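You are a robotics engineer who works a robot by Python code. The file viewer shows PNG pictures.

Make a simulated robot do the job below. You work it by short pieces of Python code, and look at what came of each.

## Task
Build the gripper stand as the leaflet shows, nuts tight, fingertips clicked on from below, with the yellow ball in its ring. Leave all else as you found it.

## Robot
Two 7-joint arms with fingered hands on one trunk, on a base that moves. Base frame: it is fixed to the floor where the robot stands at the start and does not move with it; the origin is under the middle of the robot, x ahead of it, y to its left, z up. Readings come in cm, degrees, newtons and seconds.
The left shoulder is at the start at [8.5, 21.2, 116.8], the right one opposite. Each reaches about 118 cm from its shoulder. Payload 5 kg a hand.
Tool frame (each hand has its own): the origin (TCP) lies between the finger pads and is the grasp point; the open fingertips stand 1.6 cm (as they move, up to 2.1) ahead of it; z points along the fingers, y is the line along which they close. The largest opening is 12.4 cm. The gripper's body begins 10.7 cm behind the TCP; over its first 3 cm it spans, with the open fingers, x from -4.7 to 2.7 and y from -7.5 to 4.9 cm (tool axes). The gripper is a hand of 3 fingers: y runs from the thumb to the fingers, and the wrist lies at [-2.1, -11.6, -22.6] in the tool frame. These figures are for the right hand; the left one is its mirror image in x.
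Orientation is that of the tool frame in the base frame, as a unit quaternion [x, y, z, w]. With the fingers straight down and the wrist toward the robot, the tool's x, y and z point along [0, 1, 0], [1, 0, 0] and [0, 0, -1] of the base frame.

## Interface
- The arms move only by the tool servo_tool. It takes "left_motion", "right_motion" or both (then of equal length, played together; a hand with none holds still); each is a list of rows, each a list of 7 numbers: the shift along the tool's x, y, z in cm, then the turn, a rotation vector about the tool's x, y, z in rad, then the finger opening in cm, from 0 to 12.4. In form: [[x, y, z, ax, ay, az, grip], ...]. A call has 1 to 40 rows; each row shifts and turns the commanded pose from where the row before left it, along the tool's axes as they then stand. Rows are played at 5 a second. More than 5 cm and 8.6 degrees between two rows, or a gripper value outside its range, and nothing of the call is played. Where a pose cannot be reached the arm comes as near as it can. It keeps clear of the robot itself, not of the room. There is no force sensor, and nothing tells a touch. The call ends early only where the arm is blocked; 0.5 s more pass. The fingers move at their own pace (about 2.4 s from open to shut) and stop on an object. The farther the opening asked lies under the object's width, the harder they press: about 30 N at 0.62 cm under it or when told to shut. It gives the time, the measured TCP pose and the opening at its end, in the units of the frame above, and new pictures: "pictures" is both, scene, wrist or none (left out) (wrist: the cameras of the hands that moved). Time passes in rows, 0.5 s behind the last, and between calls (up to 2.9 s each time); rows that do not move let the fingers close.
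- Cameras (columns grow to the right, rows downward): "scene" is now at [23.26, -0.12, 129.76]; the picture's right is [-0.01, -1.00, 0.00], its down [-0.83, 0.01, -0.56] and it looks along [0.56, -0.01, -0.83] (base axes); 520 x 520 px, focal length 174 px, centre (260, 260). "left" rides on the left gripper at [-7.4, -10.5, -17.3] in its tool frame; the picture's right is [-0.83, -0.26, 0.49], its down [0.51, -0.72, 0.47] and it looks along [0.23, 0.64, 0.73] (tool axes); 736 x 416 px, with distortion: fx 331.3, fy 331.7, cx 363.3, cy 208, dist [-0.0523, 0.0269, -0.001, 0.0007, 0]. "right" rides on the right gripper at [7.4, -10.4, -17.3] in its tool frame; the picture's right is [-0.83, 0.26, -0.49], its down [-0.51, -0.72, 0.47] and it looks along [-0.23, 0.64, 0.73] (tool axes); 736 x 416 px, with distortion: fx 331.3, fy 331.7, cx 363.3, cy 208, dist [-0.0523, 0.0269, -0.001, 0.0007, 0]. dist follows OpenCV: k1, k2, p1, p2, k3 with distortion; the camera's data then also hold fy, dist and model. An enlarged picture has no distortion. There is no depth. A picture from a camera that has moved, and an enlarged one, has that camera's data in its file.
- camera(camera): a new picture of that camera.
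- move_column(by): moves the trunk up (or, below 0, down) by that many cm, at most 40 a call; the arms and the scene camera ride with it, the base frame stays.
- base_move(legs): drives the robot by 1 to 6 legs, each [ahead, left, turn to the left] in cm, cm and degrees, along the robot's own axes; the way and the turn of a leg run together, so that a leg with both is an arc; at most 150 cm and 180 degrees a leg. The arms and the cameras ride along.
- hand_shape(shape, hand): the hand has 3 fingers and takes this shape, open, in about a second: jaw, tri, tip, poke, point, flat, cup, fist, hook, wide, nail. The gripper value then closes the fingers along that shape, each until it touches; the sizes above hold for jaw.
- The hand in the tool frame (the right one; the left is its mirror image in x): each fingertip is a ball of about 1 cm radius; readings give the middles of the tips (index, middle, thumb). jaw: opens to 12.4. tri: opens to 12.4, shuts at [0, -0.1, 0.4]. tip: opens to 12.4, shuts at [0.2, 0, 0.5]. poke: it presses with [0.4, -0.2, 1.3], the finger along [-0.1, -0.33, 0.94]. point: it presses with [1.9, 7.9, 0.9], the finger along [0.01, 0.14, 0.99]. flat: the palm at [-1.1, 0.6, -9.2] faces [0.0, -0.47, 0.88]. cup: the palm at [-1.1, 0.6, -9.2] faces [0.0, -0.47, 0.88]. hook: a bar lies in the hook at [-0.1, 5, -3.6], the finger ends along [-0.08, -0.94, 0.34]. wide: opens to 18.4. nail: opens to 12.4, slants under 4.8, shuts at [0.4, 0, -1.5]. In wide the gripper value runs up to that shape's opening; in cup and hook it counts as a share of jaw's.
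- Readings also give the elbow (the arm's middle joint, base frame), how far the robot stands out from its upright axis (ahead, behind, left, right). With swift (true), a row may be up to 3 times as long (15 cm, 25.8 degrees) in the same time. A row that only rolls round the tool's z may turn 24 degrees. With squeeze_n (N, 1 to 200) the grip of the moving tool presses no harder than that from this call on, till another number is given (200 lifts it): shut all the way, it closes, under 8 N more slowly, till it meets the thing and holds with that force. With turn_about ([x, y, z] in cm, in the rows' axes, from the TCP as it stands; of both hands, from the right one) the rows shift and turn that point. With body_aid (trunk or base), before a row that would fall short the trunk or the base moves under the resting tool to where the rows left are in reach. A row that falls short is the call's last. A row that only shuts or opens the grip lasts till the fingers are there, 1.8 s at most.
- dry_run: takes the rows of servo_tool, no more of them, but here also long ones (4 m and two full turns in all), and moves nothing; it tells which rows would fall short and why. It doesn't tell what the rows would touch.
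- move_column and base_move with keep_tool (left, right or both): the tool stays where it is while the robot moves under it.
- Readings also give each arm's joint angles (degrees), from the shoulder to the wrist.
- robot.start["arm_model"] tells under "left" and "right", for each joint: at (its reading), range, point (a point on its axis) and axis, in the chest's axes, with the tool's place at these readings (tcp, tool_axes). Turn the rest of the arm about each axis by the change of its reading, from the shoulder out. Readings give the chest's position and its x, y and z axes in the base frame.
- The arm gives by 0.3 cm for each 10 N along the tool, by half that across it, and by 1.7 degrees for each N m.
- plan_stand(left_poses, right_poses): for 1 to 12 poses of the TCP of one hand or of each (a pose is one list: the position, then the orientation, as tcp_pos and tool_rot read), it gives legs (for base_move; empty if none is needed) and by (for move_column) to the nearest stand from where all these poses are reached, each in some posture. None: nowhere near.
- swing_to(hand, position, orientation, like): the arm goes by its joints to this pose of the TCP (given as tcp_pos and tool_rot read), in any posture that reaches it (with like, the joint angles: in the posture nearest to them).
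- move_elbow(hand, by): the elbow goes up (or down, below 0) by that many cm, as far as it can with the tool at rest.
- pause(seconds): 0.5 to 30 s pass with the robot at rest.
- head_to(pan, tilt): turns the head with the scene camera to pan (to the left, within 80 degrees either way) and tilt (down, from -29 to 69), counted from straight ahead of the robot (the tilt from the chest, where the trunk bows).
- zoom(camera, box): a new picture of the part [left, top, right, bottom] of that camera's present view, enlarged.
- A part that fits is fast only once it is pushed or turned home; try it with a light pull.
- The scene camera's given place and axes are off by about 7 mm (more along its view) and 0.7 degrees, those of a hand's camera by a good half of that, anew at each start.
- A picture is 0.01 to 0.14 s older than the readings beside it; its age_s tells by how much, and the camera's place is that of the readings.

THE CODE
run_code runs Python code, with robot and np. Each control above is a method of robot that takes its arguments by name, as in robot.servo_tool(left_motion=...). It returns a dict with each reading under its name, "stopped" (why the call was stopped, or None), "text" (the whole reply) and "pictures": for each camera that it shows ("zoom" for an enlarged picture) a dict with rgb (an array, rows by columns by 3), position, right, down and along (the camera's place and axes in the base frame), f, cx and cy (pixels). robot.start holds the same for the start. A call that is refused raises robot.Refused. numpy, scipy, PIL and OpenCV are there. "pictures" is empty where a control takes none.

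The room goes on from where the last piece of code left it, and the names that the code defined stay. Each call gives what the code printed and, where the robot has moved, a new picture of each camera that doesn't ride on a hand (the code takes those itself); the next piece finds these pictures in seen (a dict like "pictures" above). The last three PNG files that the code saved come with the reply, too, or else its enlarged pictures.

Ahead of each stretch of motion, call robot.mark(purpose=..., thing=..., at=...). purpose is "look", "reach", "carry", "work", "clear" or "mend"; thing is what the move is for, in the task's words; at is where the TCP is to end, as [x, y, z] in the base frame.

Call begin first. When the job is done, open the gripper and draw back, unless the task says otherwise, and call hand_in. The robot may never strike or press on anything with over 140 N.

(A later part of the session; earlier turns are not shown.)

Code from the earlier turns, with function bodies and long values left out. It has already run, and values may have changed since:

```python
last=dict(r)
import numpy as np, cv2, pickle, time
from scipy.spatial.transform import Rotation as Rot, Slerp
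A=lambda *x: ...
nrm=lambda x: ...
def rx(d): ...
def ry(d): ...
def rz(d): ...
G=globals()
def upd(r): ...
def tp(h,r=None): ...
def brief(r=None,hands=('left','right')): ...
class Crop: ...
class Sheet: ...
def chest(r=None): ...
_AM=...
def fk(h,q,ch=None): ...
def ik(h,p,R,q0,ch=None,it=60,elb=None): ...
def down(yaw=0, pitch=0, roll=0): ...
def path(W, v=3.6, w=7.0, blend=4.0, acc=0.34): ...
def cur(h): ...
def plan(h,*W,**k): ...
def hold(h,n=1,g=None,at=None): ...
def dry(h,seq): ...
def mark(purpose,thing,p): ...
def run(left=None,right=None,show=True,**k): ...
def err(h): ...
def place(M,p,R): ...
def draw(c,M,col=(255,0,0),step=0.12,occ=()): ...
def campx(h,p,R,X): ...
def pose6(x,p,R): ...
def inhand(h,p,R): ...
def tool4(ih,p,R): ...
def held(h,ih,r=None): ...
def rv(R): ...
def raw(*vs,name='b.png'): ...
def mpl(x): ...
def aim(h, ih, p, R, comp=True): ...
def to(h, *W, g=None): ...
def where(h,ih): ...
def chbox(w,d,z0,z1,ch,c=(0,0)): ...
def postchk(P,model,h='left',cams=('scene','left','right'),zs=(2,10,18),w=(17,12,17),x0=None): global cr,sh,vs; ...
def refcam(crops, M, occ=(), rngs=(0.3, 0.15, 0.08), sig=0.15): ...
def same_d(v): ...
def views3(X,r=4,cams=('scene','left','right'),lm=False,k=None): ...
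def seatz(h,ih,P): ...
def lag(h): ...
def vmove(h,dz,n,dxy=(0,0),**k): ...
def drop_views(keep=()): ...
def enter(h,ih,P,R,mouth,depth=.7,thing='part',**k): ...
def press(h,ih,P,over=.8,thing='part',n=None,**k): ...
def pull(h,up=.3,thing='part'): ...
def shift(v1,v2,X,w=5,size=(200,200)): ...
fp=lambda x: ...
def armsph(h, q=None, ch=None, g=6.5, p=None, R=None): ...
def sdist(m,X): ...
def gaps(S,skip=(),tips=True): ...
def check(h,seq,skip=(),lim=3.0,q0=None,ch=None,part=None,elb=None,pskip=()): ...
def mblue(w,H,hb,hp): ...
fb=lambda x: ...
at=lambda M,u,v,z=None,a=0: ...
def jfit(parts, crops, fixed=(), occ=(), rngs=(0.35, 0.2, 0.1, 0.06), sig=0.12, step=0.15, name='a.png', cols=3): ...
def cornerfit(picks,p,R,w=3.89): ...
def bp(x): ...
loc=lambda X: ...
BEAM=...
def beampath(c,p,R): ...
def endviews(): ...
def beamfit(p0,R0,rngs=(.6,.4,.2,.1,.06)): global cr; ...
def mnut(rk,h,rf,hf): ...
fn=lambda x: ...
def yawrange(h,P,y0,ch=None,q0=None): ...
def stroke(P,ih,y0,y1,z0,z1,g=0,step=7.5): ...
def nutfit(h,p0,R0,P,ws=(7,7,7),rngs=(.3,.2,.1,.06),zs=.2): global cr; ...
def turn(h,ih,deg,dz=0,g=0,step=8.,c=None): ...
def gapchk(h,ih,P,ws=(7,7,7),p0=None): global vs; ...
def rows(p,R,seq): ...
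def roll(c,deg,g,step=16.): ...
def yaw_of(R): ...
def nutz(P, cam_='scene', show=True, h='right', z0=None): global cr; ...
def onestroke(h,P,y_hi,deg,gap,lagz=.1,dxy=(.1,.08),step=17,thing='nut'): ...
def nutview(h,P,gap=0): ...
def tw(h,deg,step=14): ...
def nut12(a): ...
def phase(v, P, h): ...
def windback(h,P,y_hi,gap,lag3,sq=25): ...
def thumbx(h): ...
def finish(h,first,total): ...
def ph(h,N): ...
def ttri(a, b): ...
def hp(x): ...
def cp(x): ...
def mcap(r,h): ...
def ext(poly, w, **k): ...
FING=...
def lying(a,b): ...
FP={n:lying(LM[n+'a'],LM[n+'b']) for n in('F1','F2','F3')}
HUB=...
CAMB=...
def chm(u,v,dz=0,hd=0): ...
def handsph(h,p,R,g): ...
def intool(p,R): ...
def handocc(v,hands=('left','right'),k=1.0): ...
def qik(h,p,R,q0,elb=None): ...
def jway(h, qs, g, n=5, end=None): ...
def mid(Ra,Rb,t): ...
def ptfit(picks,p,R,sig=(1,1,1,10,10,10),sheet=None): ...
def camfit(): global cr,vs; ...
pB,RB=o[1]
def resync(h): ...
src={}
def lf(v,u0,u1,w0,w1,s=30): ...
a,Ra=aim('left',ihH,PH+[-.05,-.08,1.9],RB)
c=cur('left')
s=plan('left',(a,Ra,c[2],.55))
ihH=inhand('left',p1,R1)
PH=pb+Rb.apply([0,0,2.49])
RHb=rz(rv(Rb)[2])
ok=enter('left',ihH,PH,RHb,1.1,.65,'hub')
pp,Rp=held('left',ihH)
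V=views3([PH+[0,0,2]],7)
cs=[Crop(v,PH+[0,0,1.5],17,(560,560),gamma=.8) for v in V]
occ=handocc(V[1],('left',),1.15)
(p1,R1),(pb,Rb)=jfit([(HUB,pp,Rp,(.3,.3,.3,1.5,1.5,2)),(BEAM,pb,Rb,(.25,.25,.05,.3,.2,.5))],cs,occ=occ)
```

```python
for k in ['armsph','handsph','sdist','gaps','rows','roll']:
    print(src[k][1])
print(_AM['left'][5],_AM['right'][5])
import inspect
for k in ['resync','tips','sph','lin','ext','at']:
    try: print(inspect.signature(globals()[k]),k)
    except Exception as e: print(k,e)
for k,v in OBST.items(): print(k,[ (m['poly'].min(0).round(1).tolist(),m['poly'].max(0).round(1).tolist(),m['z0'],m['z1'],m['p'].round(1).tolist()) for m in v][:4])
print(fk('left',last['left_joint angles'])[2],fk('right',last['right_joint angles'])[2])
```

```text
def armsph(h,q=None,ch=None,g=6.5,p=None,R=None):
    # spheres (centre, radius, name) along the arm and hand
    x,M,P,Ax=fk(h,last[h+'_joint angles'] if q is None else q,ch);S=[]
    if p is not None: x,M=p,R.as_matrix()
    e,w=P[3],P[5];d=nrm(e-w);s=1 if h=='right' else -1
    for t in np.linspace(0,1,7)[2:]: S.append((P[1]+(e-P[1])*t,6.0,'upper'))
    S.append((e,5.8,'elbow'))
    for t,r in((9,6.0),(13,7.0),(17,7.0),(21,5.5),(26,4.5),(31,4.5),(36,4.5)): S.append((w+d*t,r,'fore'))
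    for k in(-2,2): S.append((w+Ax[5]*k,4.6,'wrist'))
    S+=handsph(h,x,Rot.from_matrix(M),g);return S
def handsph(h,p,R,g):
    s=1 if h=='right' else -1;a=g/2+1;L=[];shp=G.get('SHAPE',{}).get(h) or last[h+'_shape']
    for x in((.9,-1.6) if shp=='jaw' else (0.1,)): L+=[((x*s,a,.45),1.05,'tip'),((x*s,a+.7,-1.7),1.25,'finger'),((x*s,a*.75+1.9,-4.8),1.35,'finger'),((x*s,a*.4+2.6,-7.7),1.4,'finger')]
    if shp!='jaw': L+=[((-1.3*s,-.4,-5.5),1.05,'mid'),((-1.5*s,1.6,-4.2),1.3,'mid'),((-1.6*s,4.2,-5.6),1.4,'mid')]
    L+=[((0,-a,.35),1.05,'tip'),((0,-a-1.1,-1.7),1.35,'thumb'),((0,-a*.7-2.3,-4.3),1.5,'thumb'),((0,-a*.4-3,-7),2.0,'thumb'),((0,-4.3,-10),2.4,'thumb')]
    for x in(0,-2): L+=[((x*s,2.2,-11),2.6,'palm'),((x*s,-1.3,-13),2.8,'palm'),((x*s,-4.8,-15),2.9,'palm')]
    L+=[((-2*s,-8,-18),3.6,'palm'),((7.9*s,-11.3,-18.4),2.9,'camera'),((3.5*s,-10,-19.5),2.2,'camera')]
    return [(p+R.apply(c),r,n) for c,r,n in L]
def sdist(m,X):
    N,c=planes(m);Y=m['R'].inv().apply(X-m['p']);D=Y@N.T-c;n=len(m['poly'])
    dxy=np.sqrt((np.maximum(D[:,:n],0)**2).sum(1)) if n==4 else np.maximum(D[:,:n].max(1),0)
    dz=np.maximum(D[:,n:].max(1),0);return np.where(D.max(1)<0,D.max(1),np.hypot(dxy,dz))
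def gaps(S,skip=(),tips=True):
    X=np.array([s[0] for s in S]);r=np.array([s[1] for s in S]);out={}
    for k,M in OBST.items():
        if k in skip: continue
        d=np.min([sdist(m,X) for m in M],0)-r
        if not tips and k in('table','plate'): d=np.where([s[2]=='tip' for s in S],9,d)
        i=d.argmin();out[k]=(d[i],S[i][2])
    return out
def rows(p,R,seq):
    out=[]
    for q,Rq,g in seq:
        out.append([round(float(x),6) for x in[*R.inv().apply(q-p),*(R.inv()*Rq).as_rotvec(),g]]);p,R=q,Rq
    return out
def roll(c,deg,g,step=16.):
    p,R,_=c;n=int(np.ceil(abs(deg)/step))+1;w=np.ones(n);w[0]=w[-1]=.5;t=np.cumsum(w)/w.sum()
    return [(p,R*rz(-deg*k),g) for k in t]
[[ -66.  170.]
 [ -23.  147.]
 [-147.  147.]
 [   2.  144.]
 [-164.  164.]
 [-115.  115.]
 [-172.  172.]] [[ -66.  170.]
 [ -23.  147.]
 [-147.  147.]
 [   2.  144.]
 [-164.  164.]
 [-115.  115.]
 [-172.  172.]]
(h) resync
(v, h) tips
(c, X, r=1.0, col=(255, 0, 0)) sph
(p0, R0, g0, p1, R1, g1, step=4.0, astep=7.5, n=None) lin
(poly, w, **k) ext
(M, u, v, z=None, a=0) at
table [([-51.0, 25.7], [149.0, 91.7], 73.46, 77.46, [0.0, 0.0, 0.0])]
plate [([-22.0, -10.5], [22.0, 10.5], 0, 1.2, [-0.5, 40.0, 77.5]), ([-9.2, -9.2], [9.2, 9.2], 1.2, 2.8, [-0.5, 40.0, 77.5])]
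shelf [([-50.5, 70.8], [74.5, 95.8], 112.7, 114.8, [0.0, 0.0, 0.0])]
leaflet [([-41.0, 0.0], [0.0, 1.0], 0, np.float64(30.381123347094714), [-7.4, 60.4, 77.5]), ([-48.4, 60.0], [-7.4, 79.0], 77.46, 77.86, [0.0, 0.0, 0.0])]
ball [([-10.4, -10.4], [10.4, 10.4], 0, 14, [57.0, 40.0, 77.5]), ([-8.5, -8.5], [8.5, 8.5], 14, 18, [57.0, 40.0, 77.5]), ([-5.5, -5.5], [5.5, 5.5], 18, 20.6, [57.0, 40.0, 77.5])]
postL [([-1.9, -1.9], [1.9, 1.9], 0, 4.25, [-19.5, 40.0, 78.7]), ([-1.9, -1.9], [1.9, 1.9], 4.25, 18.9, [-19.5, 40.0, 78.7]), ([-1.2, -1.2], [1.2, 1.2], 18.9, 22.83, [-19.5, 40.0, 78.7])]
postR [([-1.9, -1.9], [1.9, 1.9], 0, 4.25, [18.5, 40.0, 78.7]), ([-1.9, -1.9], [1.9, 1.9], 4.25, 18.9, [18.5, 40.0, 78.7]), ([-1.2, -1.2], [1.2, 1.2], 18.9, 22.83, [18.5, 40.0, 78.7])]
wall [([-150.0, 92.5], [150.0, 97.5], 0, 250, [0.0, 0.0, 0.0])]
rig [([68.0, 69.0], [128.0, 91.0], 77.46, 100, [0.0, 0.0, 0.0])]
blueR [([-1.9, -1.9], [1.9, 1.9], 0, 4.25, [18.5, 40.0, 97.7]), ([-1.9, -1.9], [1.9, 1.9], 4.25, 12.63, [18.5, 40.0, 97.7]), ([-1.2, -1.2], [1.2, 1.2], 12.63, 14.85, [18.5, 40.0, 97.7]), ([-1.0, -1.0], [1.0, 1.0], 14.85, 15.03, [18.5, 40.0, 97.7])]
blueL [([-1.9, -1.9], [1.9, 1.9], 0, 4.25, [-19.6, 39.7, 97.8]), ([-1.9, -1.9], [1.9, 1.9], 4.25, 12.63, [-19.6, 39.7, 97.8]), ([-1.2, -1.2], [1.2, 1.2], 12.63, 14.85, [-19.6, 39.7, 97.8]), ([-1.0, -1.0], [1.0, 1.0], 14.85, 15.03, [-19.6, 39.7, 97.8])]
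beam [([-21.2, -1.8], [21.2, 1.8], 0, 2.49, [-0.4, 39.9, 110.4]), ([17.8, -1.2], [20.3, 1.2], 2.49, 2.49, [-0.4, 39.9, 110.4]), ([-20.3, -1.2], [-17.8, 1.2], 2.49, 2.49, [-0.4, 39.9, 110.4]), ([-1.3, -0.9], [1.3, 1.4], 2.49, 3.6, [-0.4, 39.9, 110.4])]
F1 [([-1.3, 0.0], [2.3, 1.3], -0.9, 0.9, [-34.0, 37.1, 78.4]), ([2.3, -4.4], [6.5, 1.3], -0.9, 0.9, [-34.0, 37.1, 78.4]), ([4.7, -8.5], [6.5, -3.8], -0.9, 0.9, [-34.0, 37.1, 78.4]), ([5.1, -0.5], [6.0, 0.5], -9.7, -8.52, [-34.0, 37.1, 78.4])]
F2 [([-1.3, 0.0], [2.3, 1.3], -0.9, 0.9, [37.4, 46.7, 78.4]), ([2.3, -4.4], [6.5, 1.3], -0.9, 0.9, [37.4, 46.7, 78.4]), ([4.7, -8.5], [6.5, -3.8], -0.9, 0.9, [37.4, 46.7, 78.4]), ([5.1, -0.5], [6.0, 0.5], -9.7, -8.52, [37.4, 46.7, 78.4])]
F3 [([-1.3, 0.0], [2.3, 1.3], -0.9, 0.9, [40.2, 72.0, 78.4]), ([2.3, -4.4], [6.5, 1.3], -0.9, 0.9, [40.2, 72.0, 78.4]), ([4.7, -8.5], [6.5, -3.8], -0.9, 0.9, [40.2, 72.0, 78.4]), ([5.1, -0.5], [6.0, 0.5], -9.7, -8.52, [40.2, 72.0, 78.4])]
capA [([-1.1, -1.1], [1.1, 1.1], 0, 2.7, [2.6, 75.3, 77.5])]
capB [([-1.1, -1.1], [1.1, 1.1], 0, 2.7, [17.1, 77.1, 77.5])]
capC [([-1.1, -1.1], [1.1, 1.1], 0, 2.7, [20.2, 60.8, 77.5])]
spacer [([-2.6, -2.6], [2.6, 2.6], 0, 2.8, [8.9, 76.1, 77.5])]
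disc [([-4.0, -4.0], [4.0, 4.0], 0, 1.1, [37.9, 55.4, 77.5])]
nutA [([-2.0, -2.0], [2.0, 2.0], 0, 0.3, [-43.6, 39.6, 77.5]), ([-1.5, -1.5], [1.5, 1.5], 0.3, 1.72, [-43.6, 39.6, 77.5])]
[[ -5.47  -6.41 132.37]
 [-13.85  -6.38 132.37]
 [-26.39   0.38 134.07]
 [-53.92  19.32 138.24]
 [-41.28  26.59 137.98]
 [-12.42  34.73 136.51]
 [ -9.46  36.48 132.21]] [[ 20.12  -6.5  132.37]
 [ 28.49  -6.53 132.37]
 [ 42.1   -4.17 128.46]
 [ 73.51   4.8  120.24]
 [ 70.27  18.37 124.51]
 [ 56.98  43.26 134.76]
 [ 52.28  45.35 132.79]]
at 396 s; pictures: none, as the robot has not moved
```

```python
open('lib19.py','w').write('''
def RM(y,z):
    y=nrm(A(y));z=nrm(A(z));return Rot.from_matrix(np.array([np.cross(y,z),y,z]).T)
def fpose(phi,hub=None):
    p,R=hub or HUBP;Rf=R*rz(phi);return p+Rf.apply([3.7,0,1.2]),Rf
def gside(h,sg,zc=-6.35,tilt=0,jaw=True):
    # tool pose in the part frame for the grasp from the flat side
    R=RM([sg,0,0],[0,-1,0]);R=rx(tilt)*R;s=1 if h=='right' else -1
    return A(5.56,0,zc)+R.apply([.37*s if jaw else 0,0,-.45]),R
def gtop(h,sg,lean=20,c=(2.6,.55)):
    R=ry(lean)*RM([0,sg,0],[0,0,-1]);s=1 if h=='right' else -1
    return A(c[0],0,c[1])+R.apply([.37*s,0,-.5]),R
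def comp(P,g): return P[0]+P[1].apply(g[0]),P[1]*g[1]
def margin(h,q):
    r=_AM[h][5];return np.minimum(q-r[:,0],r[:,1]-q).min()
def sols(h,p,R,n=10,ch=None,seed=0,q0=None):
    rg=np.random.default_rng(seed);r=_AM[h][5];out=[]
    for i in range(n):
        q=A(70,60,-60,100,0,0,0)+rg.normal(size=7)*A(25,15,40,15,100,50,90) if (i or q0 is None) else A(q0)
        q,e,P=ik(h,A(p),R,np.clip(q,r[:,0],r[:,1]),ch,it=70)
        if e<.1 and all(np.abs(q[4:]-o[4:]).max()>50 for o in out): out.append(q)
    return out
def rep(h,q,g=4,skip=(),ch=None,lim=2.5):
    gp=gaps(armsph(h,q,ch,g),skip,False);P=fk(h,q,ch)[2]
    return 'J %s m %d elb %s | '%(q.round(0).astype(int).tolist(),margin(h,q),P[3].round(0))+', '.join('%s %.1f(%s)'%(k,*b) for k,b in sorted(gp.items(),key=lambda t:t[1][0]) if b[0]<lim)
def handgap(Sa,Sb):
    Xa=np.array([s[0] for s in Sa]);Xb=np.array([s[0] for s in Sb]);D=np.linalg.norm(Xa[:,None]-Xb[None],axis=2)-np.array([s[1] for s in Sa])[:,None]-np.array([s[1] for s in Sb])[None]
    i,j=np.unravel_index(D.argmin(),D.shape);return D[i,j],Sa[i][2],Sb[j][2]
''');exec(open('lib19.py').read())
pB=A(-.46,39.78,110.36);RB=rz(.25);HUBP=(pB+[0,0,2.49],rz(.3))
OBST['hub']=place([HUB[0]],*HUBP)
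G['SHAPE']={'left':'jaw','right':'jaw'}
for h,F in(('left','F1'),('right','F2'),('right','F3')):
    for sg in(1,-1):
        p,R=comp(FP[F],gside(h,sg))
        for q in sols(h,p,R): print('pick',F,sg,rep(h,q,skip=(F,)))
for h,phi in(('right',210),('left',210),('left',90)):
    for sg in(1,-1):
      for tilt in(0,-45):
        p,R=comp(fpose(phi),gside(h,sg,tilt=tilt))
        for q in sols(h,p,R): print('direct',h,phi,sg,tilt,R.apply([0,0,1]).round(2).tolist(),rep(h,q,3))
for h in('left','right'):
  for phi in(90,210,330):
    for sg in(1,-1):
        p,R=comp(fpose(phi),gtop(h,sg))
        for q in sols(h,p,R): print('top',h,phi,sg,R.apply([0,0,1]).round(2).tolist(),rep(h,q,2))
```

```text
b)
pick F1 -1 J [-11, 25, 19, 130, 43, -69, -17] m 14 elb [-35. -24.  93.] | table 1.7(thumb)
pick F1 -1 J [107, -9, 140, 130, 144, 88, 22] m 6 elb [ -8.  41. 129.] | table 1.7(thumb), beam 2.0(fore)
pick F2 1 J [53, 61, -58, 104, -80, 72, 93] m 40 elb [ 69.  10. 112.] | ball -1.0(camera), table 1.7(thumb)
pick F2 1 J [71, 64, -82, 104, 107, -63, -89] m 40 elb [ 70.  13. 118.] | ball -1.0(camera), table 1.7(thumb)
pick F2 -1 J [70, 54, -91, 124, 29, -105, 138] m 9 elb [ 65.  18. 113.] | postR -2.0(camera), blueR -1.9(camera), table 1.7(thumb)
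pick F2 -1 J [11, -8, 0, 124, 140, 95, -129] m 15 elb [22. -9. 85.] | postR -2.0(camera), blueR -1.9(camera), table 1.7(thumb)
pick F2 -1 J [11, -5, -1, 124, -39, -96, 53] m 17 elb [24. -9. 85.] | postR -2.0(camera), blueR -1.9(camera), table 1.7(thumb)
pick F3 1 J [74, 42, -69, 66, -76, 61, 110] m 54 elb [ 58.  25. 112.] | table 1.7(thumb)
pick F3 1 J [72, 41, -65, 66, 101, -62, -70] m 52 elb [ 58.  25. 111.] | table 1.7(thumb)
pick F3 1 J [99, -17, 117, 66, 114, 86, 42] m 6 elb [ 18.  39. 124.] | table 1.7(thumb), beam 2.2(fore)
pick F3 -1 J [85, 28, -90, 68, 53, -103, 144] m 12 elb [ 48.  34. 115.] | table 1.7(thumb)
pick F3 -1 J [54, -16, 16, 68, 120, 100, -94] m 7 elb [17. 24. 97.] | blueR -4.8(fore), postR -4.1(fore), table 1.7(thumb)
pick F3 -1 J [97, 25, -113, 68, -109, 92, -30] m 22 elb [ 46.  37. 123.] | table 1.7(thumb)
direct right 210 1 0 [-0.5, 0.86, 0.0] J [76, 41, -98, 139, -37, -32, -1] m 4 elb [ 57.  26. 111.] | beam 1.8(tip)
direct right 210 1 0 [-0.5, 0.86, 0.0] J [33, 32, -54, 139, 25, -27, -82] m 4 elb [51.  6. 92.] | beam 1.8(tip)
direct right 210 1 0 [-0.5, 0.86, 0.0] J [61, 41, -83, 139, 158, 27, 159] m 4 elb [ 57.  20. 105.] | beam 1.8(tip)
direct right 210 1 0 [-0.5, 0.86, 0.0] J [106, 30, -128, 139, 128, 53, -151] m 4 elb [ 50.  36. 128.] | beam 1.8(tip)
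direct right 210 1 -45 [-0.36, 0.61, 0.71] J [7, 5, -29, 117, -57, 48, -43] m 27 elb [ 31. -12.  85.] | beam 2.3(tip)
direct right 210 1 -45 [-0.36, 0.61, 0.71] J [72, 34, -107, 117, -117, -53, 38] m 27 elb [ 52.  27. 107.] | beam 2.3(tip)
direct right 210 1 -45 [-0.36, 0.61, 0.71] J [33, 30, -62, 117, 8, 30, -98] m 27 elb [50.  6. 91.] | beam 2.3(tip)
direct right 210 1 -45 [-0.36, 0.61, 0.71] J [9, 9, -31, 117, 127, -44, 134] m 27 elb [ 34. -11.  85.] | beam 2.3(tip)
direct right 210 -1 0 [-0.5, 0.86, 0.0] J [12, 2, -63, 128, -82, -70, 144] m 16 elb [ 27. -10.  85.] | beam 1.1(tip)
direct right 210 -1 0 [-0.5, 0.86, 0.0] J [12, 2, -63, 128, 98, 70, -36] m 16 elb [ 27. -10.  85.] | beam 1.1(tip)
direct right 210 -1 -45 [-0.36, 0.61, 0.71] J [8, -4, -51, 105, 46, 63, 36] m 18 elb [ 22. -13.  85.] | beam 2.0(tip)
direct right 210 -1 -45 [-0.36, 0.61, 0.71] J [16, 1, -59, 105, -124, -71, -151] m 21 elb [27. -7. 84.] | beam 2.0(tip)
direct left 210 1 0 [-0.5, 0.86, 0.0] J [7, -6, -38, 128, -107, -96, 148] m 15 elb [ -7. -13.  85.] | beam 1.8(tip)
direct left 210 1 0 [-0.5, 0.86, 0.0] J [5, -8, -36, 128, 72, 92, -31] m 14 elb [ -5. -14.  86.] | beam 1.8(tip)
direct left 210 1 -45 [-0.36, 0.61, 0.71] J [7, -5, -26, 109, 45, 92, 16] m 18 elb [ -9. -12.  85.] | beam 2.1(tip)
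direct left 210 1 -45 [-0.36, 0.61, 0.71] J [4, -11, -20, 109, -139, -87, -158] m 12 elb [ -4. -14.  86.] | beam 2.1(tip)
direct left 210 -1 -45 [-0.36, 0.61, 0.71] J [39, 56, -83, 131, -103, -76, -6] m 13 elb [-51.   5. 105.] | beam 2.0(tip)
direct left 210 -1 -45 [-0.36, 0.61, 0.71] J [-14, 12, -13, 131, 5, 27, -123] m 13 elb [-23. -28.  91.] | beam 2.0(tip)
direct left 210 -1 -45 [-0.36, 0.61, 0.71] J [-16, -11, 0, 131, 136, -36, 102] m 11 elb [ -5. -30.  92.] | beam 2.0(tip)
direct left 210 -1 -45 [-0.36, 0.61, 0.71] J [57, 55, -103, 131, 82, 86, 172] m 0 elb [-51.  12. 108.] | beam 2.0(tip)
direct left 90 1 0 [1.0, 0.01, 0.0] J [45, 63, -52, 121, 31, 6, 117] m 23 elb [-55.   7. 112.] | blueL -4.3(palm), beam -3.2(camera), postL 0.2(wrist)
direct left 90 1 0 [1.0, 0.01, 0.0] J [84, 67, -98, 121, -99, -21, -105] m 23 elb [-57.  13. 123.] | blueL -4.3(palm), beam -3.2(camera), postL 1.0(wrist)
direct left 90 1 0 [1.0, 0.01, 0.0] J [29, 52, -29, 121, 110, -13, 32] m 23 elb [-51.   3. 103.] | blueL -4.3(palm), beam -3.2(camera), postL -0.2(wrist)
direct left 90 1 -45 [0.71, 0.0, 0.71] J [29, 41, -41, 107, 36, 38, 122] m 37 elb [-43.   3.  96.] | postL -4.0(wrist), blueL -2.8(camera)
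direct left 90 1 -45 [0.71, 0.0, 0.71] J [70, 52, -98, 107, -106, -65, -81] m 37 elb [-49.  19. 112.] | postL -3.6(wrist), blueL -2.8(camera)
direct left 90 1 -45 [0.71, 0.0, 0.71] J [14, -3, 5, 107, 123, -49, 16] m 19 elb [-12.  -6.  84.] | postL -3.2(wrist), blueL -2.8(camera)
direct left 90 -1 0 [1.0, 0.01, -0.0] J [65, 44, -52, 88, -30, 94, 3] m 21 elb [-45.  22. 109.] | beam 2.5(finger)
direct left 90 -1 0 [1.0, 0.01, -0.0] J [81, 49, -77, 88, 163, -89, 171] m 1 elb [-48.  24. 117.] | beam 2.5(finger)
direct left 90 -1 0 [1.0, 0.01, -0.0] J [121, 39, -141, 88, -163, -88, 138] m 0 elb [-42.  32. 138.] | beam 2.5(finger)
direct left 90 -1 0 [1.0, 0.01, -0.0] J [49, 26, -18, 88, 130, -109, -158] m 5 elb [-33.  19.  97.] | blueL -0.5(fore), postL 1.2(fore), beam 1.7(fore)
direct left 90 -1 -45 [0.71, 0.0, 0.71] J [55, 31, -48, 74, -9, 109, -26] m 6 elb [-36.  21. 100.] | postL -2.0(fore), blueL -1.4(fore)
direct left 90 -1 -45 [0.71, 0.0, 0.71] J [49, 26, -35, 74, 164, -110, 162] m 0 elb [-33.  19.  96.] | postL -3.5(fore), blueL -1.8(fore), leaflet 2.5(wrist)
direct left 90 -1 -45 [0.71, 0.0, 0.71] J [92, 36, -116, 74, -157, -113, 118] m 2 elb [-39.  32. 120.] | blueL 2.3(fore), leaflet 2.4(wrist)
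top left 90 1 [0.0, -0.34, -0.94] J [142, 16, -128, 101, 122, -102, 150] m 12 elb [-24.  34. 157.] | hub 0.0(tip)
top left 90 1 [0.0, -0.34, -0.94] J [140, 17, -125, 101, -60, 105, -29] m 10 elb [-25.  34. 155.] | hub 0.0(tip)
top left 90 -1 [0.0, -0.34, -0.94] J [118, 48, -99, 105, -47, 67, 144] m 27 elb [-47.  28. 138.] | hub 0.0(tip)
top left 90 -1 [0.0, -0.34, -0.94] J [91, 45, -63, 105, 116, -83, -24] m 31 elb [-45.  29. 123.] | hub 0.0(tip)
top left 210 1 [0.3, 0.17, -0.94] J [91, 59, -63, 123, -55, 84, 89] m 20 elb [-53.  20. 126.] | hub 0.0(tip), beam 0.7(tip)
top left 210 1 [0.3, 0.17, -0.94] J [99, 61, -73, 123, 128, -80, -94] m 20 elb [-54.  20. 129.] | hub 0.0(tip), beam 0.7(tip)
top left 330 1 [-0.3, 0.17, -0.94] J [130, 34, -103, 144, 61, -87, 77] m 0 elb [-37.  33. 147.] | hub 0.0(tip), beam 0.3(tip)
top left 330 -1 [-0.3, 0.17, -0.94] J [137, 12, -116, 110, -47, 100, 60] m 15 elb [-21.  36. 154.] | hub 0.0(tip), beam 1.0(tip)
top left 330 -1 [-0.3, 0.17, -0.94] J [133, 14, -112, 110, 131, -103, -117] m 11 elb [-22.  37. 151.] | hub 0.0(tip), beam 1.0(tip)
top right 90 1 [0.0, -0.34, -0.94] J [126, 29, -110, 100, -38, 53, 146] m 26 elb [ 49.  35. 145.] | hub 0.0(tip)
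top right 90 1 [0.0, -0.34, -0.94] J [92, 28, -64, 100, 108, -80, -14] m 34 elb [ 48.  36. 122.] | hub 0.0(tip)
top right 90 -1 [0.0, -0.34, -0.94] J [139, -2, -124, 87, 130, -103, 152] m 11 elb [ 24.  35. 156.] | hub 0.0(tip)
top right 90 -1 [0.0, -0.34, -0.94] J [138, -1, -122, 87, -52, 105, -27] m 9 elb [ 25.  36. 154.] | hub 0.0(tip)
top right 210 1 [0.3, 0.17, -0.94] J [134, -6, -113, 93, -41, 102, 61] m 13 elb [ 21.  36. 152.] | hub 0.0(tip), beam 1.0(tip)
top right 210 1 [0.3, 0.17, -0.94] J [129, -4, -107, 93, 134, -106, -114] m 9 elb [ 22.  38. 149.] | hub 0.0(tip), beam 1.0(tip)
top right 210 -1 [0.3, 0.17, -0.94] J [133, 11, -102, 130, 66, -86, 86] m 13 elb [ 34.  37. 152.] | hub 0.0(tip), beam 0.4(tip)
top right 330 1 [-0.3, 0.17, -0.94] J [125, 29, -99, 144, 62, -98, 151] m 0 elb [ 49.  35. 145.] | hub 0.0(tip), beam 0.4(tip)
top right 330 1 [-0.3, 0.17, -0.94] J [136, 27, -108, 144, -115, 89, -25] m 0 elb [ 47.  33. 152.] | hub 0.0(tip), beam 0.4(tip)
top right 330 -1 [-0.3, 0.17, -0.94] J [96, 41, -70, 121, -61, 76, 101] m 23 elb [ 57.  31. 126.] | hub 0.0(tip), beam 0.7(tip)
top right 330 -1 [-0.3, 0.17, -0.94] J [96, 40, -70, 121, 118, -77, -78] m 23 elb [ 57.  31. 125.] | hub 0.0(tip), beam 0.7(tip)
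at 396 s; pictures: none, as the robot has not moved
```

```python
cp,cR=chest();CH=(cp+[0,-7,0],cR)
for h,F,sg in(('left','F1',-1),('right','F2',1),('right','F3',1)):
    p,R=comp(FP[F],gside(h,sg));print(F,p,rv(R*down(0).inv()))
    for q in sols(h,p,R,ch=CH): print('pick',F,sg,rep(h,q,skip=(F,),ch=CH,lim=4))
for h,phi,sg in(('right',210,1),('left',90,-1)):
    p,R=comp(fpose(phi),gside(h,sg));print(p)
    for q in sols(h,p,R,ch=CH): print('direct',h,phi,sg,rep(h,q,3,ch=CH,lim=5))
for lean in(0,10,20):
    p,R=comp(fpose(330),gtop('left',1,lean))
    for q in sols('left',p,R,ch=CH): print('top',lean,rep('left',q,2,ch=CH))
```

```text
F1 [-29.47  29.69  78.81] [ -0.     0.   -19.18]
pick F1 -1 J [60, 84, -85, 123, 23, -30, 57] m 20 elb [-61.  -7. 126.] | table 1.7(thumb)
pick F1 -1 J [-3, 34, 11, 123, 42, -66, -9] m 20 elb [-41. -24.  94.] | table 1.7(thumb)
pick F1 -1 J [109, -13, 138, 124, 144, 82, 30] m 8 elb [ -5.  34. 131.] | table 1.7(thumb)
F2 [35.21 38.26 78.81] [ -0.    -0.   114.95]
pick F2 1 J [61, 56, -64, 94, -78, 75, 90] m 40 elb [ 66.   8. 112.] | ball -1.0(camera), table 1.7(thumb)
pick F2 1 J [72, 58, -79, 94, 109, -68, -92] m 46 elb [ 67.  10. 116.] | ball -1.0(camera), table 1.7(thumb)
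F3 [33.5  66.49 78.81] [ 0.   -0.   78.92]
pick F3 1 J [79, 32, -69, 47, -74, 65, 101] m 44 elb [ 51.  24. 113.] | table 1.7(thumb)
pick F3 1 J [76, 31, -61, 47, 100, -68, -79] m 44 elb [ 51.  23. 111.] | table 1.7(thumb), ball 3.9(fore)
pick F3 1 J [95, -10, 110, 47, 117, 84, 54] m 12 elb [ 24.  33. 120.] | table 1.7(thumb), beam 3.2(upper)
[ -8.23  34.72 107.33]
direct right 210 1 J [81, 41, -97, 132, -40, -26, 9] m 12 elb [ 57.  21. 115.] | beam 1.8(tip), hub 4.2(thumb)
direct right 210 1 J [44, 34, -58, 132, 28, -22, -76] m 12 elb [53.  6. 96.] | beam 1.8(tip), hub 4.2(thumb)
direct right 210 1 J [66, 41, -81, 132, 160, 20, 163] m 3 elb [ 57.  16. 107.] | beam 1.8(tip), hub 4.2(thumb)
direct right 210 1 J [105, 34, -123, 132, 126, 43, -145] m 12 elb [ 53.  28. 128.] | beam 1.8(tip), hub 4.2(thumb)
[ -0.96  49.04 107.33]
direct left 90 -1 J [75, 40, -63, 74, -25, 98, -2] m 16 elb [-42.  20. 113.] | beam 2.5(finger), blueL 2.7(fore), hub 2.8(finger)
direct left 90 -1 J [82, 42, -75, 74, 162, -96, 172] m 0 elb [-43.  21. 117.] | beam 2.5(finger), hub 2.8(finger), blueL 3.4(fore)
direct left 90 -1 J [117, 33, -139, 74, -161, -96, 141] m 3 elb [-38.  28. 136.] | beam 2.5(finger), hub 2.8(finger), shelf 4.8(wrist)
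direct left 90 -1 J [58, 24, -22, 74, 130, -113, -163] m 2 elb [-32.  18. 101.] | blueL -1.3(fore), beam 0.1(fore), postL 1.1(fore), hub 2.8(finger)
top 0 J [122, 47, -98, 134, 66, -67, 65] m 10 elb [-46.  21. 141.] | hub -0.4(tip), beam 0.7(tip)
top 10 J [124, 42, -98, 135, 62, -76, 66] m 9 elb [-43.  24. 142.] | hub -0.2(tip), beam 0.6(tip)
top 20 J [127, 36, -102, 136, 59, -83, 68] m 8 elb [-39.  26. 145.] | hub 0.0(tip), beam 0.3(tip)
at 396 s; pictures: none, as the robot has not moved
```

```python
G['SHAPE']={}
c=cur('left');p0=tp('left')[0]
s=[(A(c[0][0],c[0][1],p0[2]),c[1],10.9)]*2
s+=path([s[-1],(p0+[0,0,3],c[1],11,.7),(p0+[-1,1,10.5],c[1],10.),(p0+[-8,3,11.5],c[1],8.5)],blend=2)
check('left',s,skip=('hub',))
mark('clear','hub',s[-1][0]);run(left=s)
mark('reach','finger part',s[-1][0]+[0,-6,0])
r=upd(robot.base_move(legs=[[-6,0,0]]));CMD.clear();brief()
print(chest()[0])
V=views3([HUBP[0]+[0,0,2]],7,cams=('scene','right'))
cs=[Crop(v,HUBP[0]+[0,0,1.5],17,(640,640),gamma=.8) for v in V]
(p1,R1),(pb,Rb)=jfit([(HUB,*HUBP,(.3,.3,.2,1.5,1.5,2)),(BEAM,pB,RB,(.25,.25,.05,.3,.2,.5))],cs)
print('hub rel beam',Rb.inv().apply(p1-pb),rv(Rb.inv()*R1))
```

```text
left 10 rows ikerr 0.0 end J [116.  68. -77. 128. 103. -66.   2.] elb [-57.  15. 136.] | gaps: beam 0.1(tip@0)
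stopped: None | t 398.5 base [-0.42, -13.26, 54.6] trunk [-51.0, 5.4]
  left [ -9.08  42.18 125.79] y [0.87, 0.492, 0.029] z [0.02, 0.024, -1.0] w 8.43 jaw elb [-57.  14. 140.] J [128, 68, -92, 127, 106, -60, 0]
   err left (array([0.03, 0.06, 0.02]), array([-0.2 , -0.19, -0.27]))
stopped: None | t 400.1 base [-3.91, -17.96, 54.6] trunk [-51.1, 5.2]
  left [ -9.16  36.11 125.79] y [0.87, 0.492, 0.029] z [0.02, 0.024, -1.0] w 8.36 jaw elb [-57.   8. 140.] J [128, 68, -92, 128, 106, -60, 0]
  right [ 35.9   44.32 121.9 ] y [-0.772, 0.347, 0.532] z [-0.486, 0.216, -0.847] w 5.58 tip elb [ 73.  -1. 120.] J [49, 71, -18, 112, 125, -55, -45]
[  7.2  -14.46 133.28]
  part 0 [ -0.45  39.85 112.94] tilt/turn [-0.23 -0.01 -0.19] moved [0.01 0.07 0.09] axis [-0.0, 0.004, 1.0]
  part 1 [ -0.45  39.91 110.29] tilt/turn [ 0.11 -0.08 -0.23] moved [ 0.01  0.13 -0.07] axis [-0.001, -0.002, 1.0]
  cams [ 0.04 -0.    0.2   0.01]
hub rel beam [ 0.   -0.06  2.64] [-0.34  0.07  0.1 ]
at 400 s; pictures: scene, a.png
```

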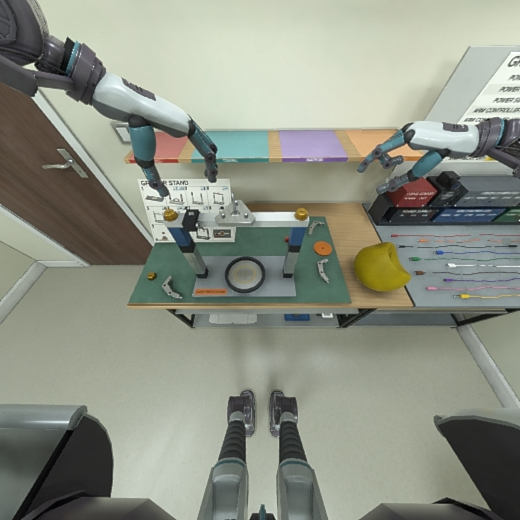

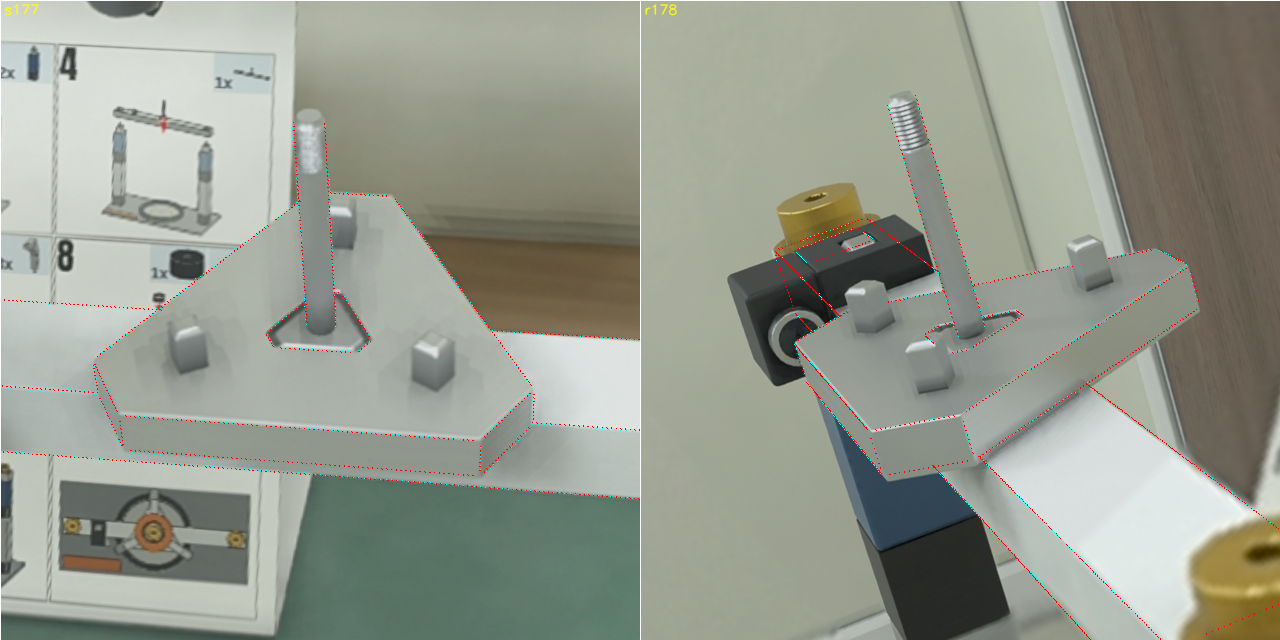

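```python
HUBP=(p1,rz(rv(R1)[2]));vsn,vr=V
vr.look([p1+[3,-1,0]],2.5,6)
cs=[Crop(vr,p1+[3.5,0,0.2],7,(640,640),gamma=1),Crop(vr,p1+[0,2,1.5],7,(640,640)),Crop(vsn,p1+[2,-1,1.2],7,(640,640)),Crop(vsn,p1+[-1.5,0,1.5],7,(640,640))]
PEG=[]
for m in HUB[2:]: PEG.append(dict(m,edges='all'))
for c_ in cs[1:]: draw(c_,place(PEG,*HUBP),step=.08)
sh=Sheet(cs,2)
```

```text
at 400 s; pictures: a.png
```

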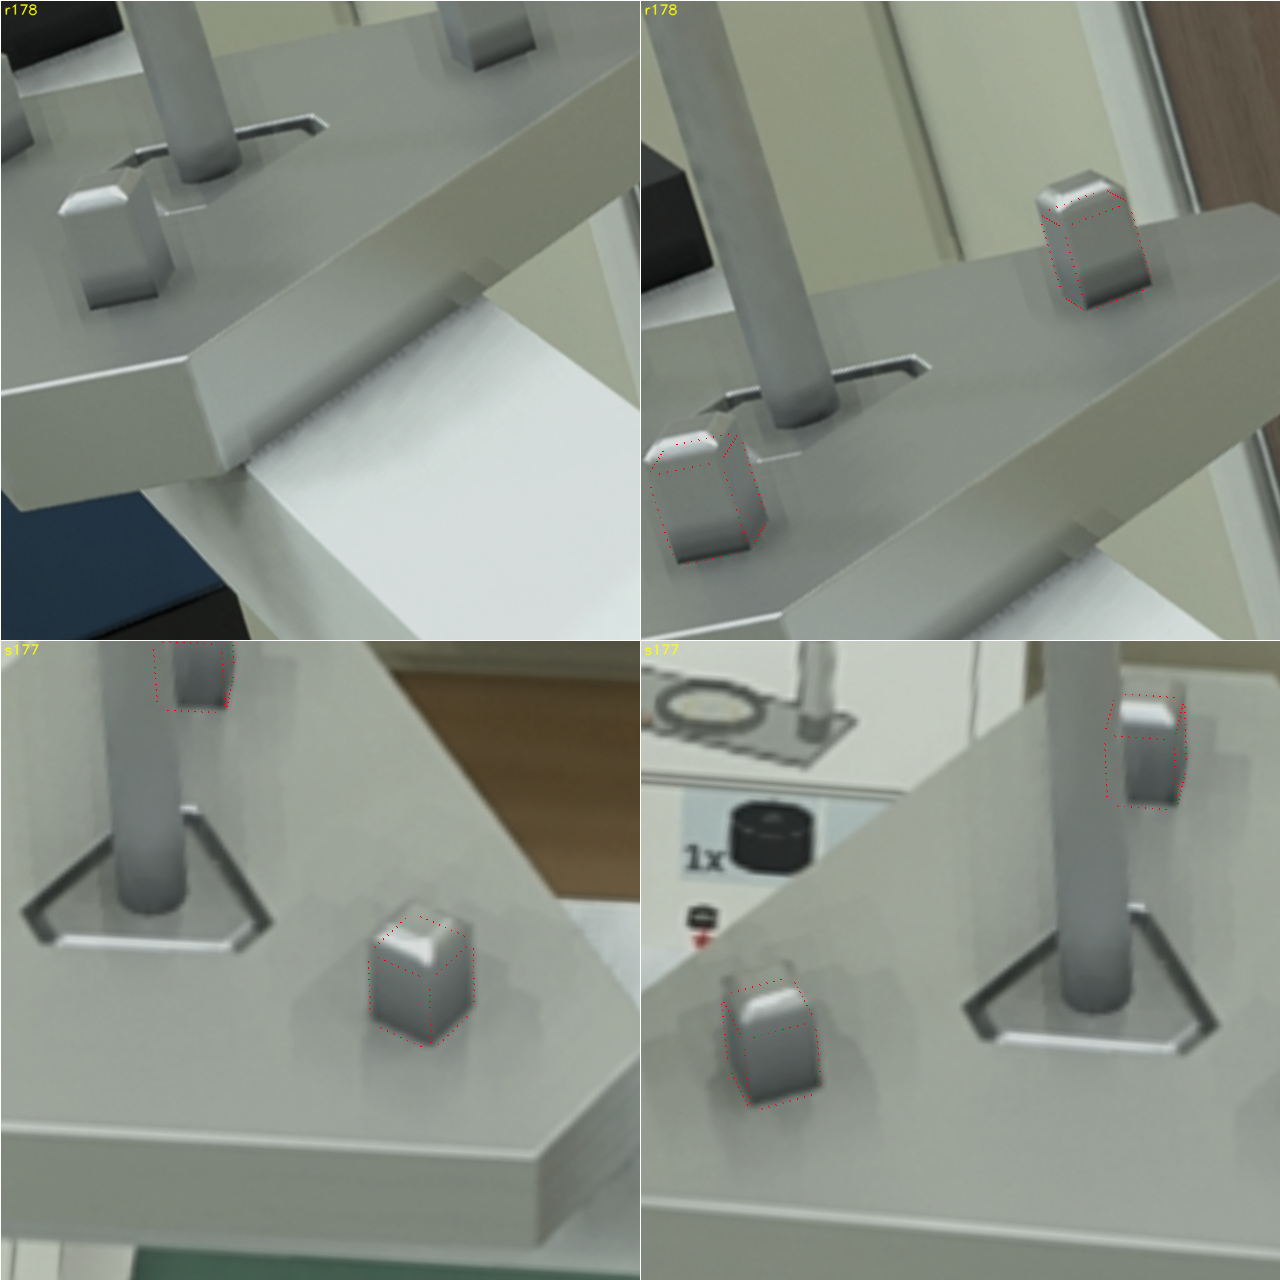

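```python
for m in HUB[2:]:
    m['z1']=2.45;m['poly']=np.array([[-.38,3.32],[.38,3.32],[.38,4.08],[-.38,4.08]]);m['edges']='V'
OBST['hub']=place(HUB,*HUBP)
gs=gside('left',-1);pk,Rk=comp(FP['F1'],gs)
c=cur('left')
s=plan('left',(A(-33,37,121),mid(c[1],Rk,.4),6.),(A(-33,32,100),mid(c[1],Rk,.85),4.),(pk+[0,0,7],Rk,3.9),(pk+[0,0,3.2],Rk,3.9,.5),blend=7)
q=check('left',s,lim=5);dry('left',s)
print(campx('left',*s[-1][:2],[FP['F1'][0],pk]))
```

```text
left 21 rows ikerr 0.0 end J [ 70.  86. -94. 127.  25. -31.  56.] elb [-61.  -7. 128.] | gaps: F1 2.1(tip@20), table 4.9(thumb@20)
left 21 rows: every row is in reach
left fingertips at the last pose, as now bent (base frame): [[-2.3, 43.7, 81.5], [-3.7, 45.7, 81.5], [-11.3, 38.2, 81.6]]
[[299. 271.  30.]
 [380. 291.  24.]]
at 400 s; pictures: scene
```

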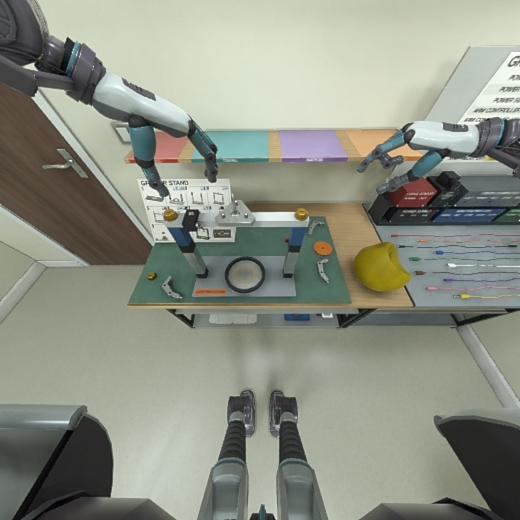

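```python
mark('reach','finger part',s[-1][0]);run(left=s)
Fc=FP['F1'][0]+FP['F1'][1].apply([3.5,0,-3.5])
V=views3([Fc],7.5,cams=('scene','left'))
cs=[Crop(v,Fc,16,(720,720),gamma=.8) for v in V]
occ=handocc(V[1],('left',),1.15)
print(FP['F1'][0])
(pf,Rf),=jfit([(FING,*FP['F1'],(.3,.3,.03,.2,.2,2))],cs,occ=occ,sig=.08)
```

```text
stopped: None | t 404.7 base [-3.9, -17.94, 54.6] trunk [-51.1, 5.2]
  left [-29.29  29.82  82.08] y [0.329, 0.944, 0.001] z [0.002, 0.0, -1.0] w 4.1 jaw elb [-61.  -6. 129.] J [97, 86, -121, 127, 23, -31, 59]
   err left (array([0.19, 0.13, 0.07]), array([ 0.02, -0.11, -0.03]))
[-33.99  37.15  78.36]
  part 0 [-33.94  37.04  78.36] tilt/turn [0.02 0.04 0.09] moved [ 0.05 -0.11 -0.  ] axis [-0.945, 0.327, 0.001]
  cams [-0.02 -0.    0.02 -0.02]
at 405 s; pictures: scene, a.png
```

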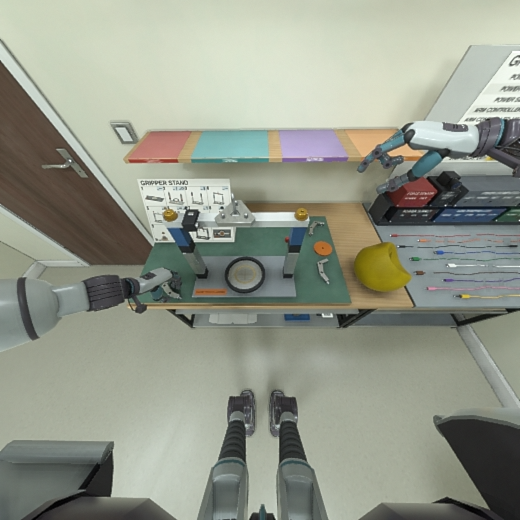

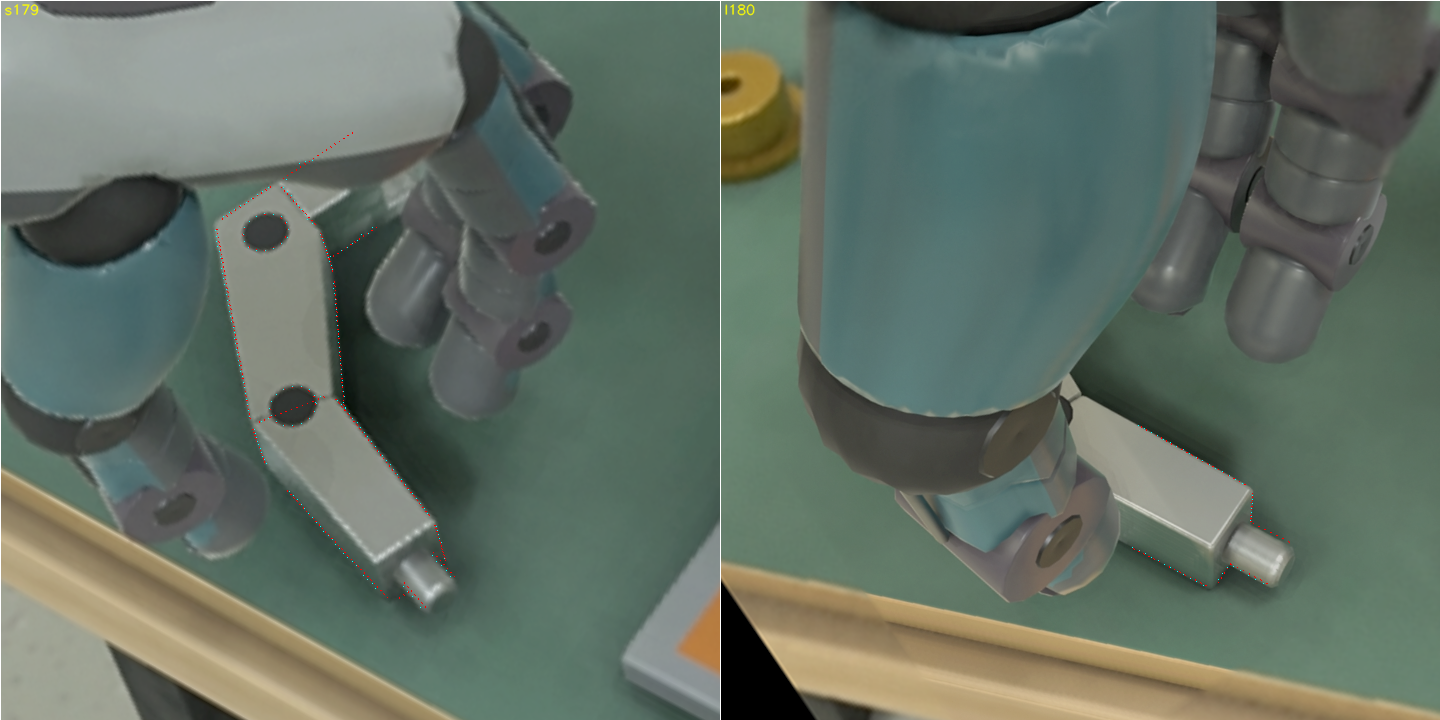

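```python
FP['F1']=(pf,Rf);pk,Rk=comp(FP['F1'],gs)
e=err('left')[0];t=pk-e*[1,1,1]
s=to('left',(t+[0,0,.9],Rk,2),(t,Rk,2),g=3.5)
mark('reach','finger part',t);run(left=s)
run(left=hold('left',2,0.),squeeze_n=28)
print(last['left_fingertips'])
V=views3([Fc],7.5,cams=('scene','left'))
cs=[Crop(v,Fc,16,(720,720),gamma=.8) for v in V]
occ=handocc(V[1],('left',),1.15)
(pf,Rf),=jfit([(FING,*FP['F1'],(.3,.3,.1,2,2,3))],cs,occ=occ,sig=.06)
print(inhand('left',pf,Rf)[0],intool(*gs)[0])
```

```text
stopped: None | t 405.9 base [-3.9, -17.94, 54.6] trunk [-51.1, 5.2]
  left [-29.67  29.48  78.76] y [0.329, 0.944, 0.002] z [0.004, 0.001, -1.0] w 3.66 jaw elb [-61.  -4. 129.] J [92, 83, -121, 124, 16, -29, 66]
   err left (array([-0.07,  0.02,  0.03]), array([ 0.01, -0.27, -0.12]))
stopped: None | t 407.4 base [-3.9, -17.94, 54.6] trunk [-51.1, 5.2]
  left [-29.64  29.55  78.91] y [0.329, 0.944, 0.005] z [-0.001, 0.006, -1.0] w 1.13 jaw elb [-61.  -5. 129.] J [92, 83, -121, 124, 15, -29, 67]
   err left (array([-0.04,  0.09,  0.18]), array([ 0.32,  0.01, -0.12]))
[[-0.82, 1.48, 0.48], [1.67, 1.59, 0.52], [0.03, -1.63, 0.31]]
  part 0 [-34.06  36.93  78.35] tilt/turn [ 0.39  0.44 -1.02] moved [-0.11 -0.11 -0.01] axis [-0.939, 0.344, 0.01]
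  cams [ 0.   -0.    0.    0.01]
[6.6  5.52 0.61] [6.72 5.56 0.45]
at 407 s; pictures: scene, a.png
```

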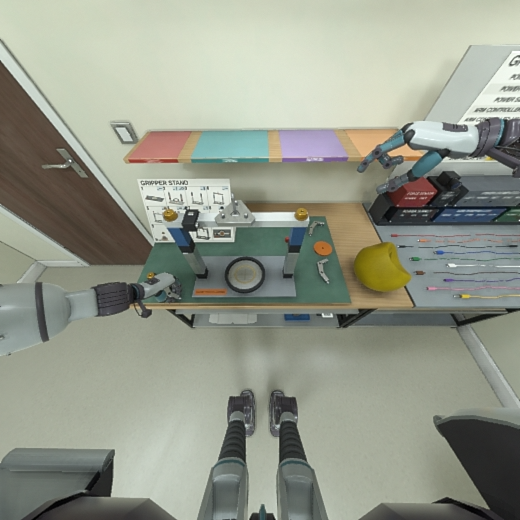

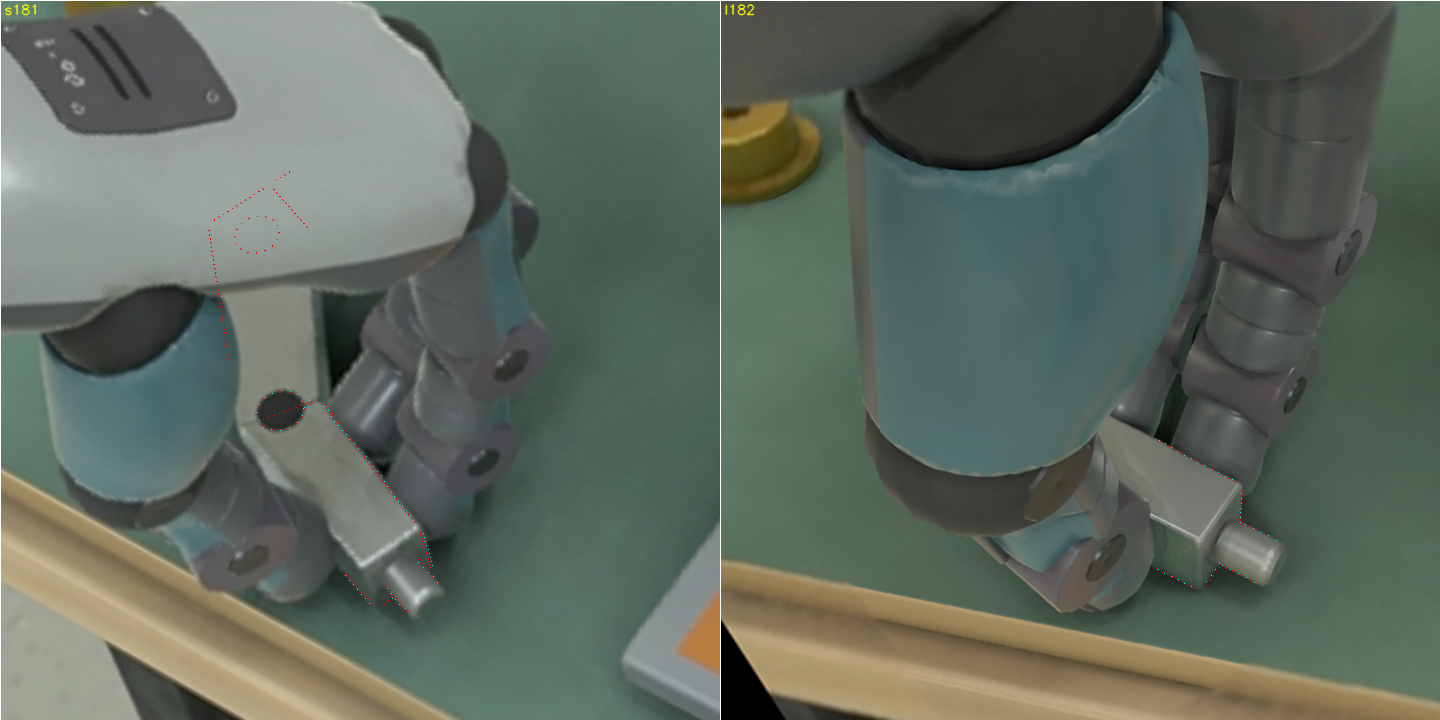

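```python
ihF=inhand('left',pf,Rf);OBST.pop('F1',None)
P90=fpose(90);a,Ra=tool4(ihF,P90[0]+[0,.2,2.6],P90[1]);print(a,Ra.as_matrix())
c=cur('left');q0=A(last['left_joint angles'])
q1=qik('left',c[0]+[-1,1,6],c[1],q0)
for el in([-43,20,114],[-44,24,122],[-42,27,130]):
    qe=qik('left',a,Ra,A(75,40,-63,74,-25,98,-2),el);print(rep('left',qe,2,lim=6))
qe=qik('left',a,Ra,A(75,40,-63,74,-25,98,-2),[-44,24,122])
for t in np.linspace(0,1,9):
    x,M,P,_=fk('left',q1+(qe-q1)*t);print(round(t,2),x,'y',M[:,1],'z',M[:,2],'wr',P[5].round(0))
```

```text
[ -1.13  49.16 110.06] [[ 0.01  0.    1.  ]
 [ 0.02 -1.    0.  ]
 [ 1.    0.02 -0.01]]
J [77, 42, -65, 77, -23, 97, -1] m 18 elb [-43.  21. 115.] | hub 0.5(finger), beam 2.7(palm), blueL 3.7(fore), shelf 5.4(wrist)
J [91, 44, -88, 77, -10, 93, -11] m 21 elb [-44.  23. 122.] | hub 0.5(finger), beam 2.7(palm), blueL 5.0(palm), shelf 5.1(wrist)
J [103, 43, -109, 77, 1, 93, -21] m 22 elb [-44.  25. 129.] | hub 0.5(finger), beam 2.7(palm), shelf 4.8(wrist), blueL 5.0(palm)
0.0 [-30.6   30.46  84.73] y [0.33 0.95 0.  ] z [-0.  0. -1.] wr [-36.  20. 107.]
0.12 [-25.95  38.82  86.94] y [0.55 0.8  0.25] z [ 0.1   0.24 -0.97] wr [-36.  25. 106.]
0.25 [-20.96  45.33  90.38] y [0.71 0.54 0.46] z [ 0.22  0.44 -0.87] wr [-36.  31. 105.]
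0.38 [-15.9   49.79  94.46] y [0.79 0.2  0.58] z [ 0.38  0.58 -0.72] wr [-35.  36. 105.]
0.5 [-11.11  52.23  98.61] y [ 0.78 -0.16  0.6 ] z [ 0.55  0.64 -0.54] wr [-33.  41. 105.]
0.62 [ -6.95  52.91 102.39] y [ 0.68 -0.5   0.53] z [ 0.72  0.6  -0.36] wr [-31.  47. 106.]
0.75 [ -3.74  52.26 105.54] y [ 0.51 -0.77  0.38] z [ 0.86  0.47 -0.19] wr [-29.  52. 107.]
0.88 [ -1.75  50.81 108.04] y [ 0.27 -0.94  0.2 ] z [ 0.96  0.26 -0.08] wr [-27.  56. 110.]
1.0 [ -1.13  49.16 110.06] y [ 0.   -1.    0.02] z [ 1.    0.   -0.01] wr [-24.  61. 112.]
at 407 s; pictures: none, as the robot has not moved
```

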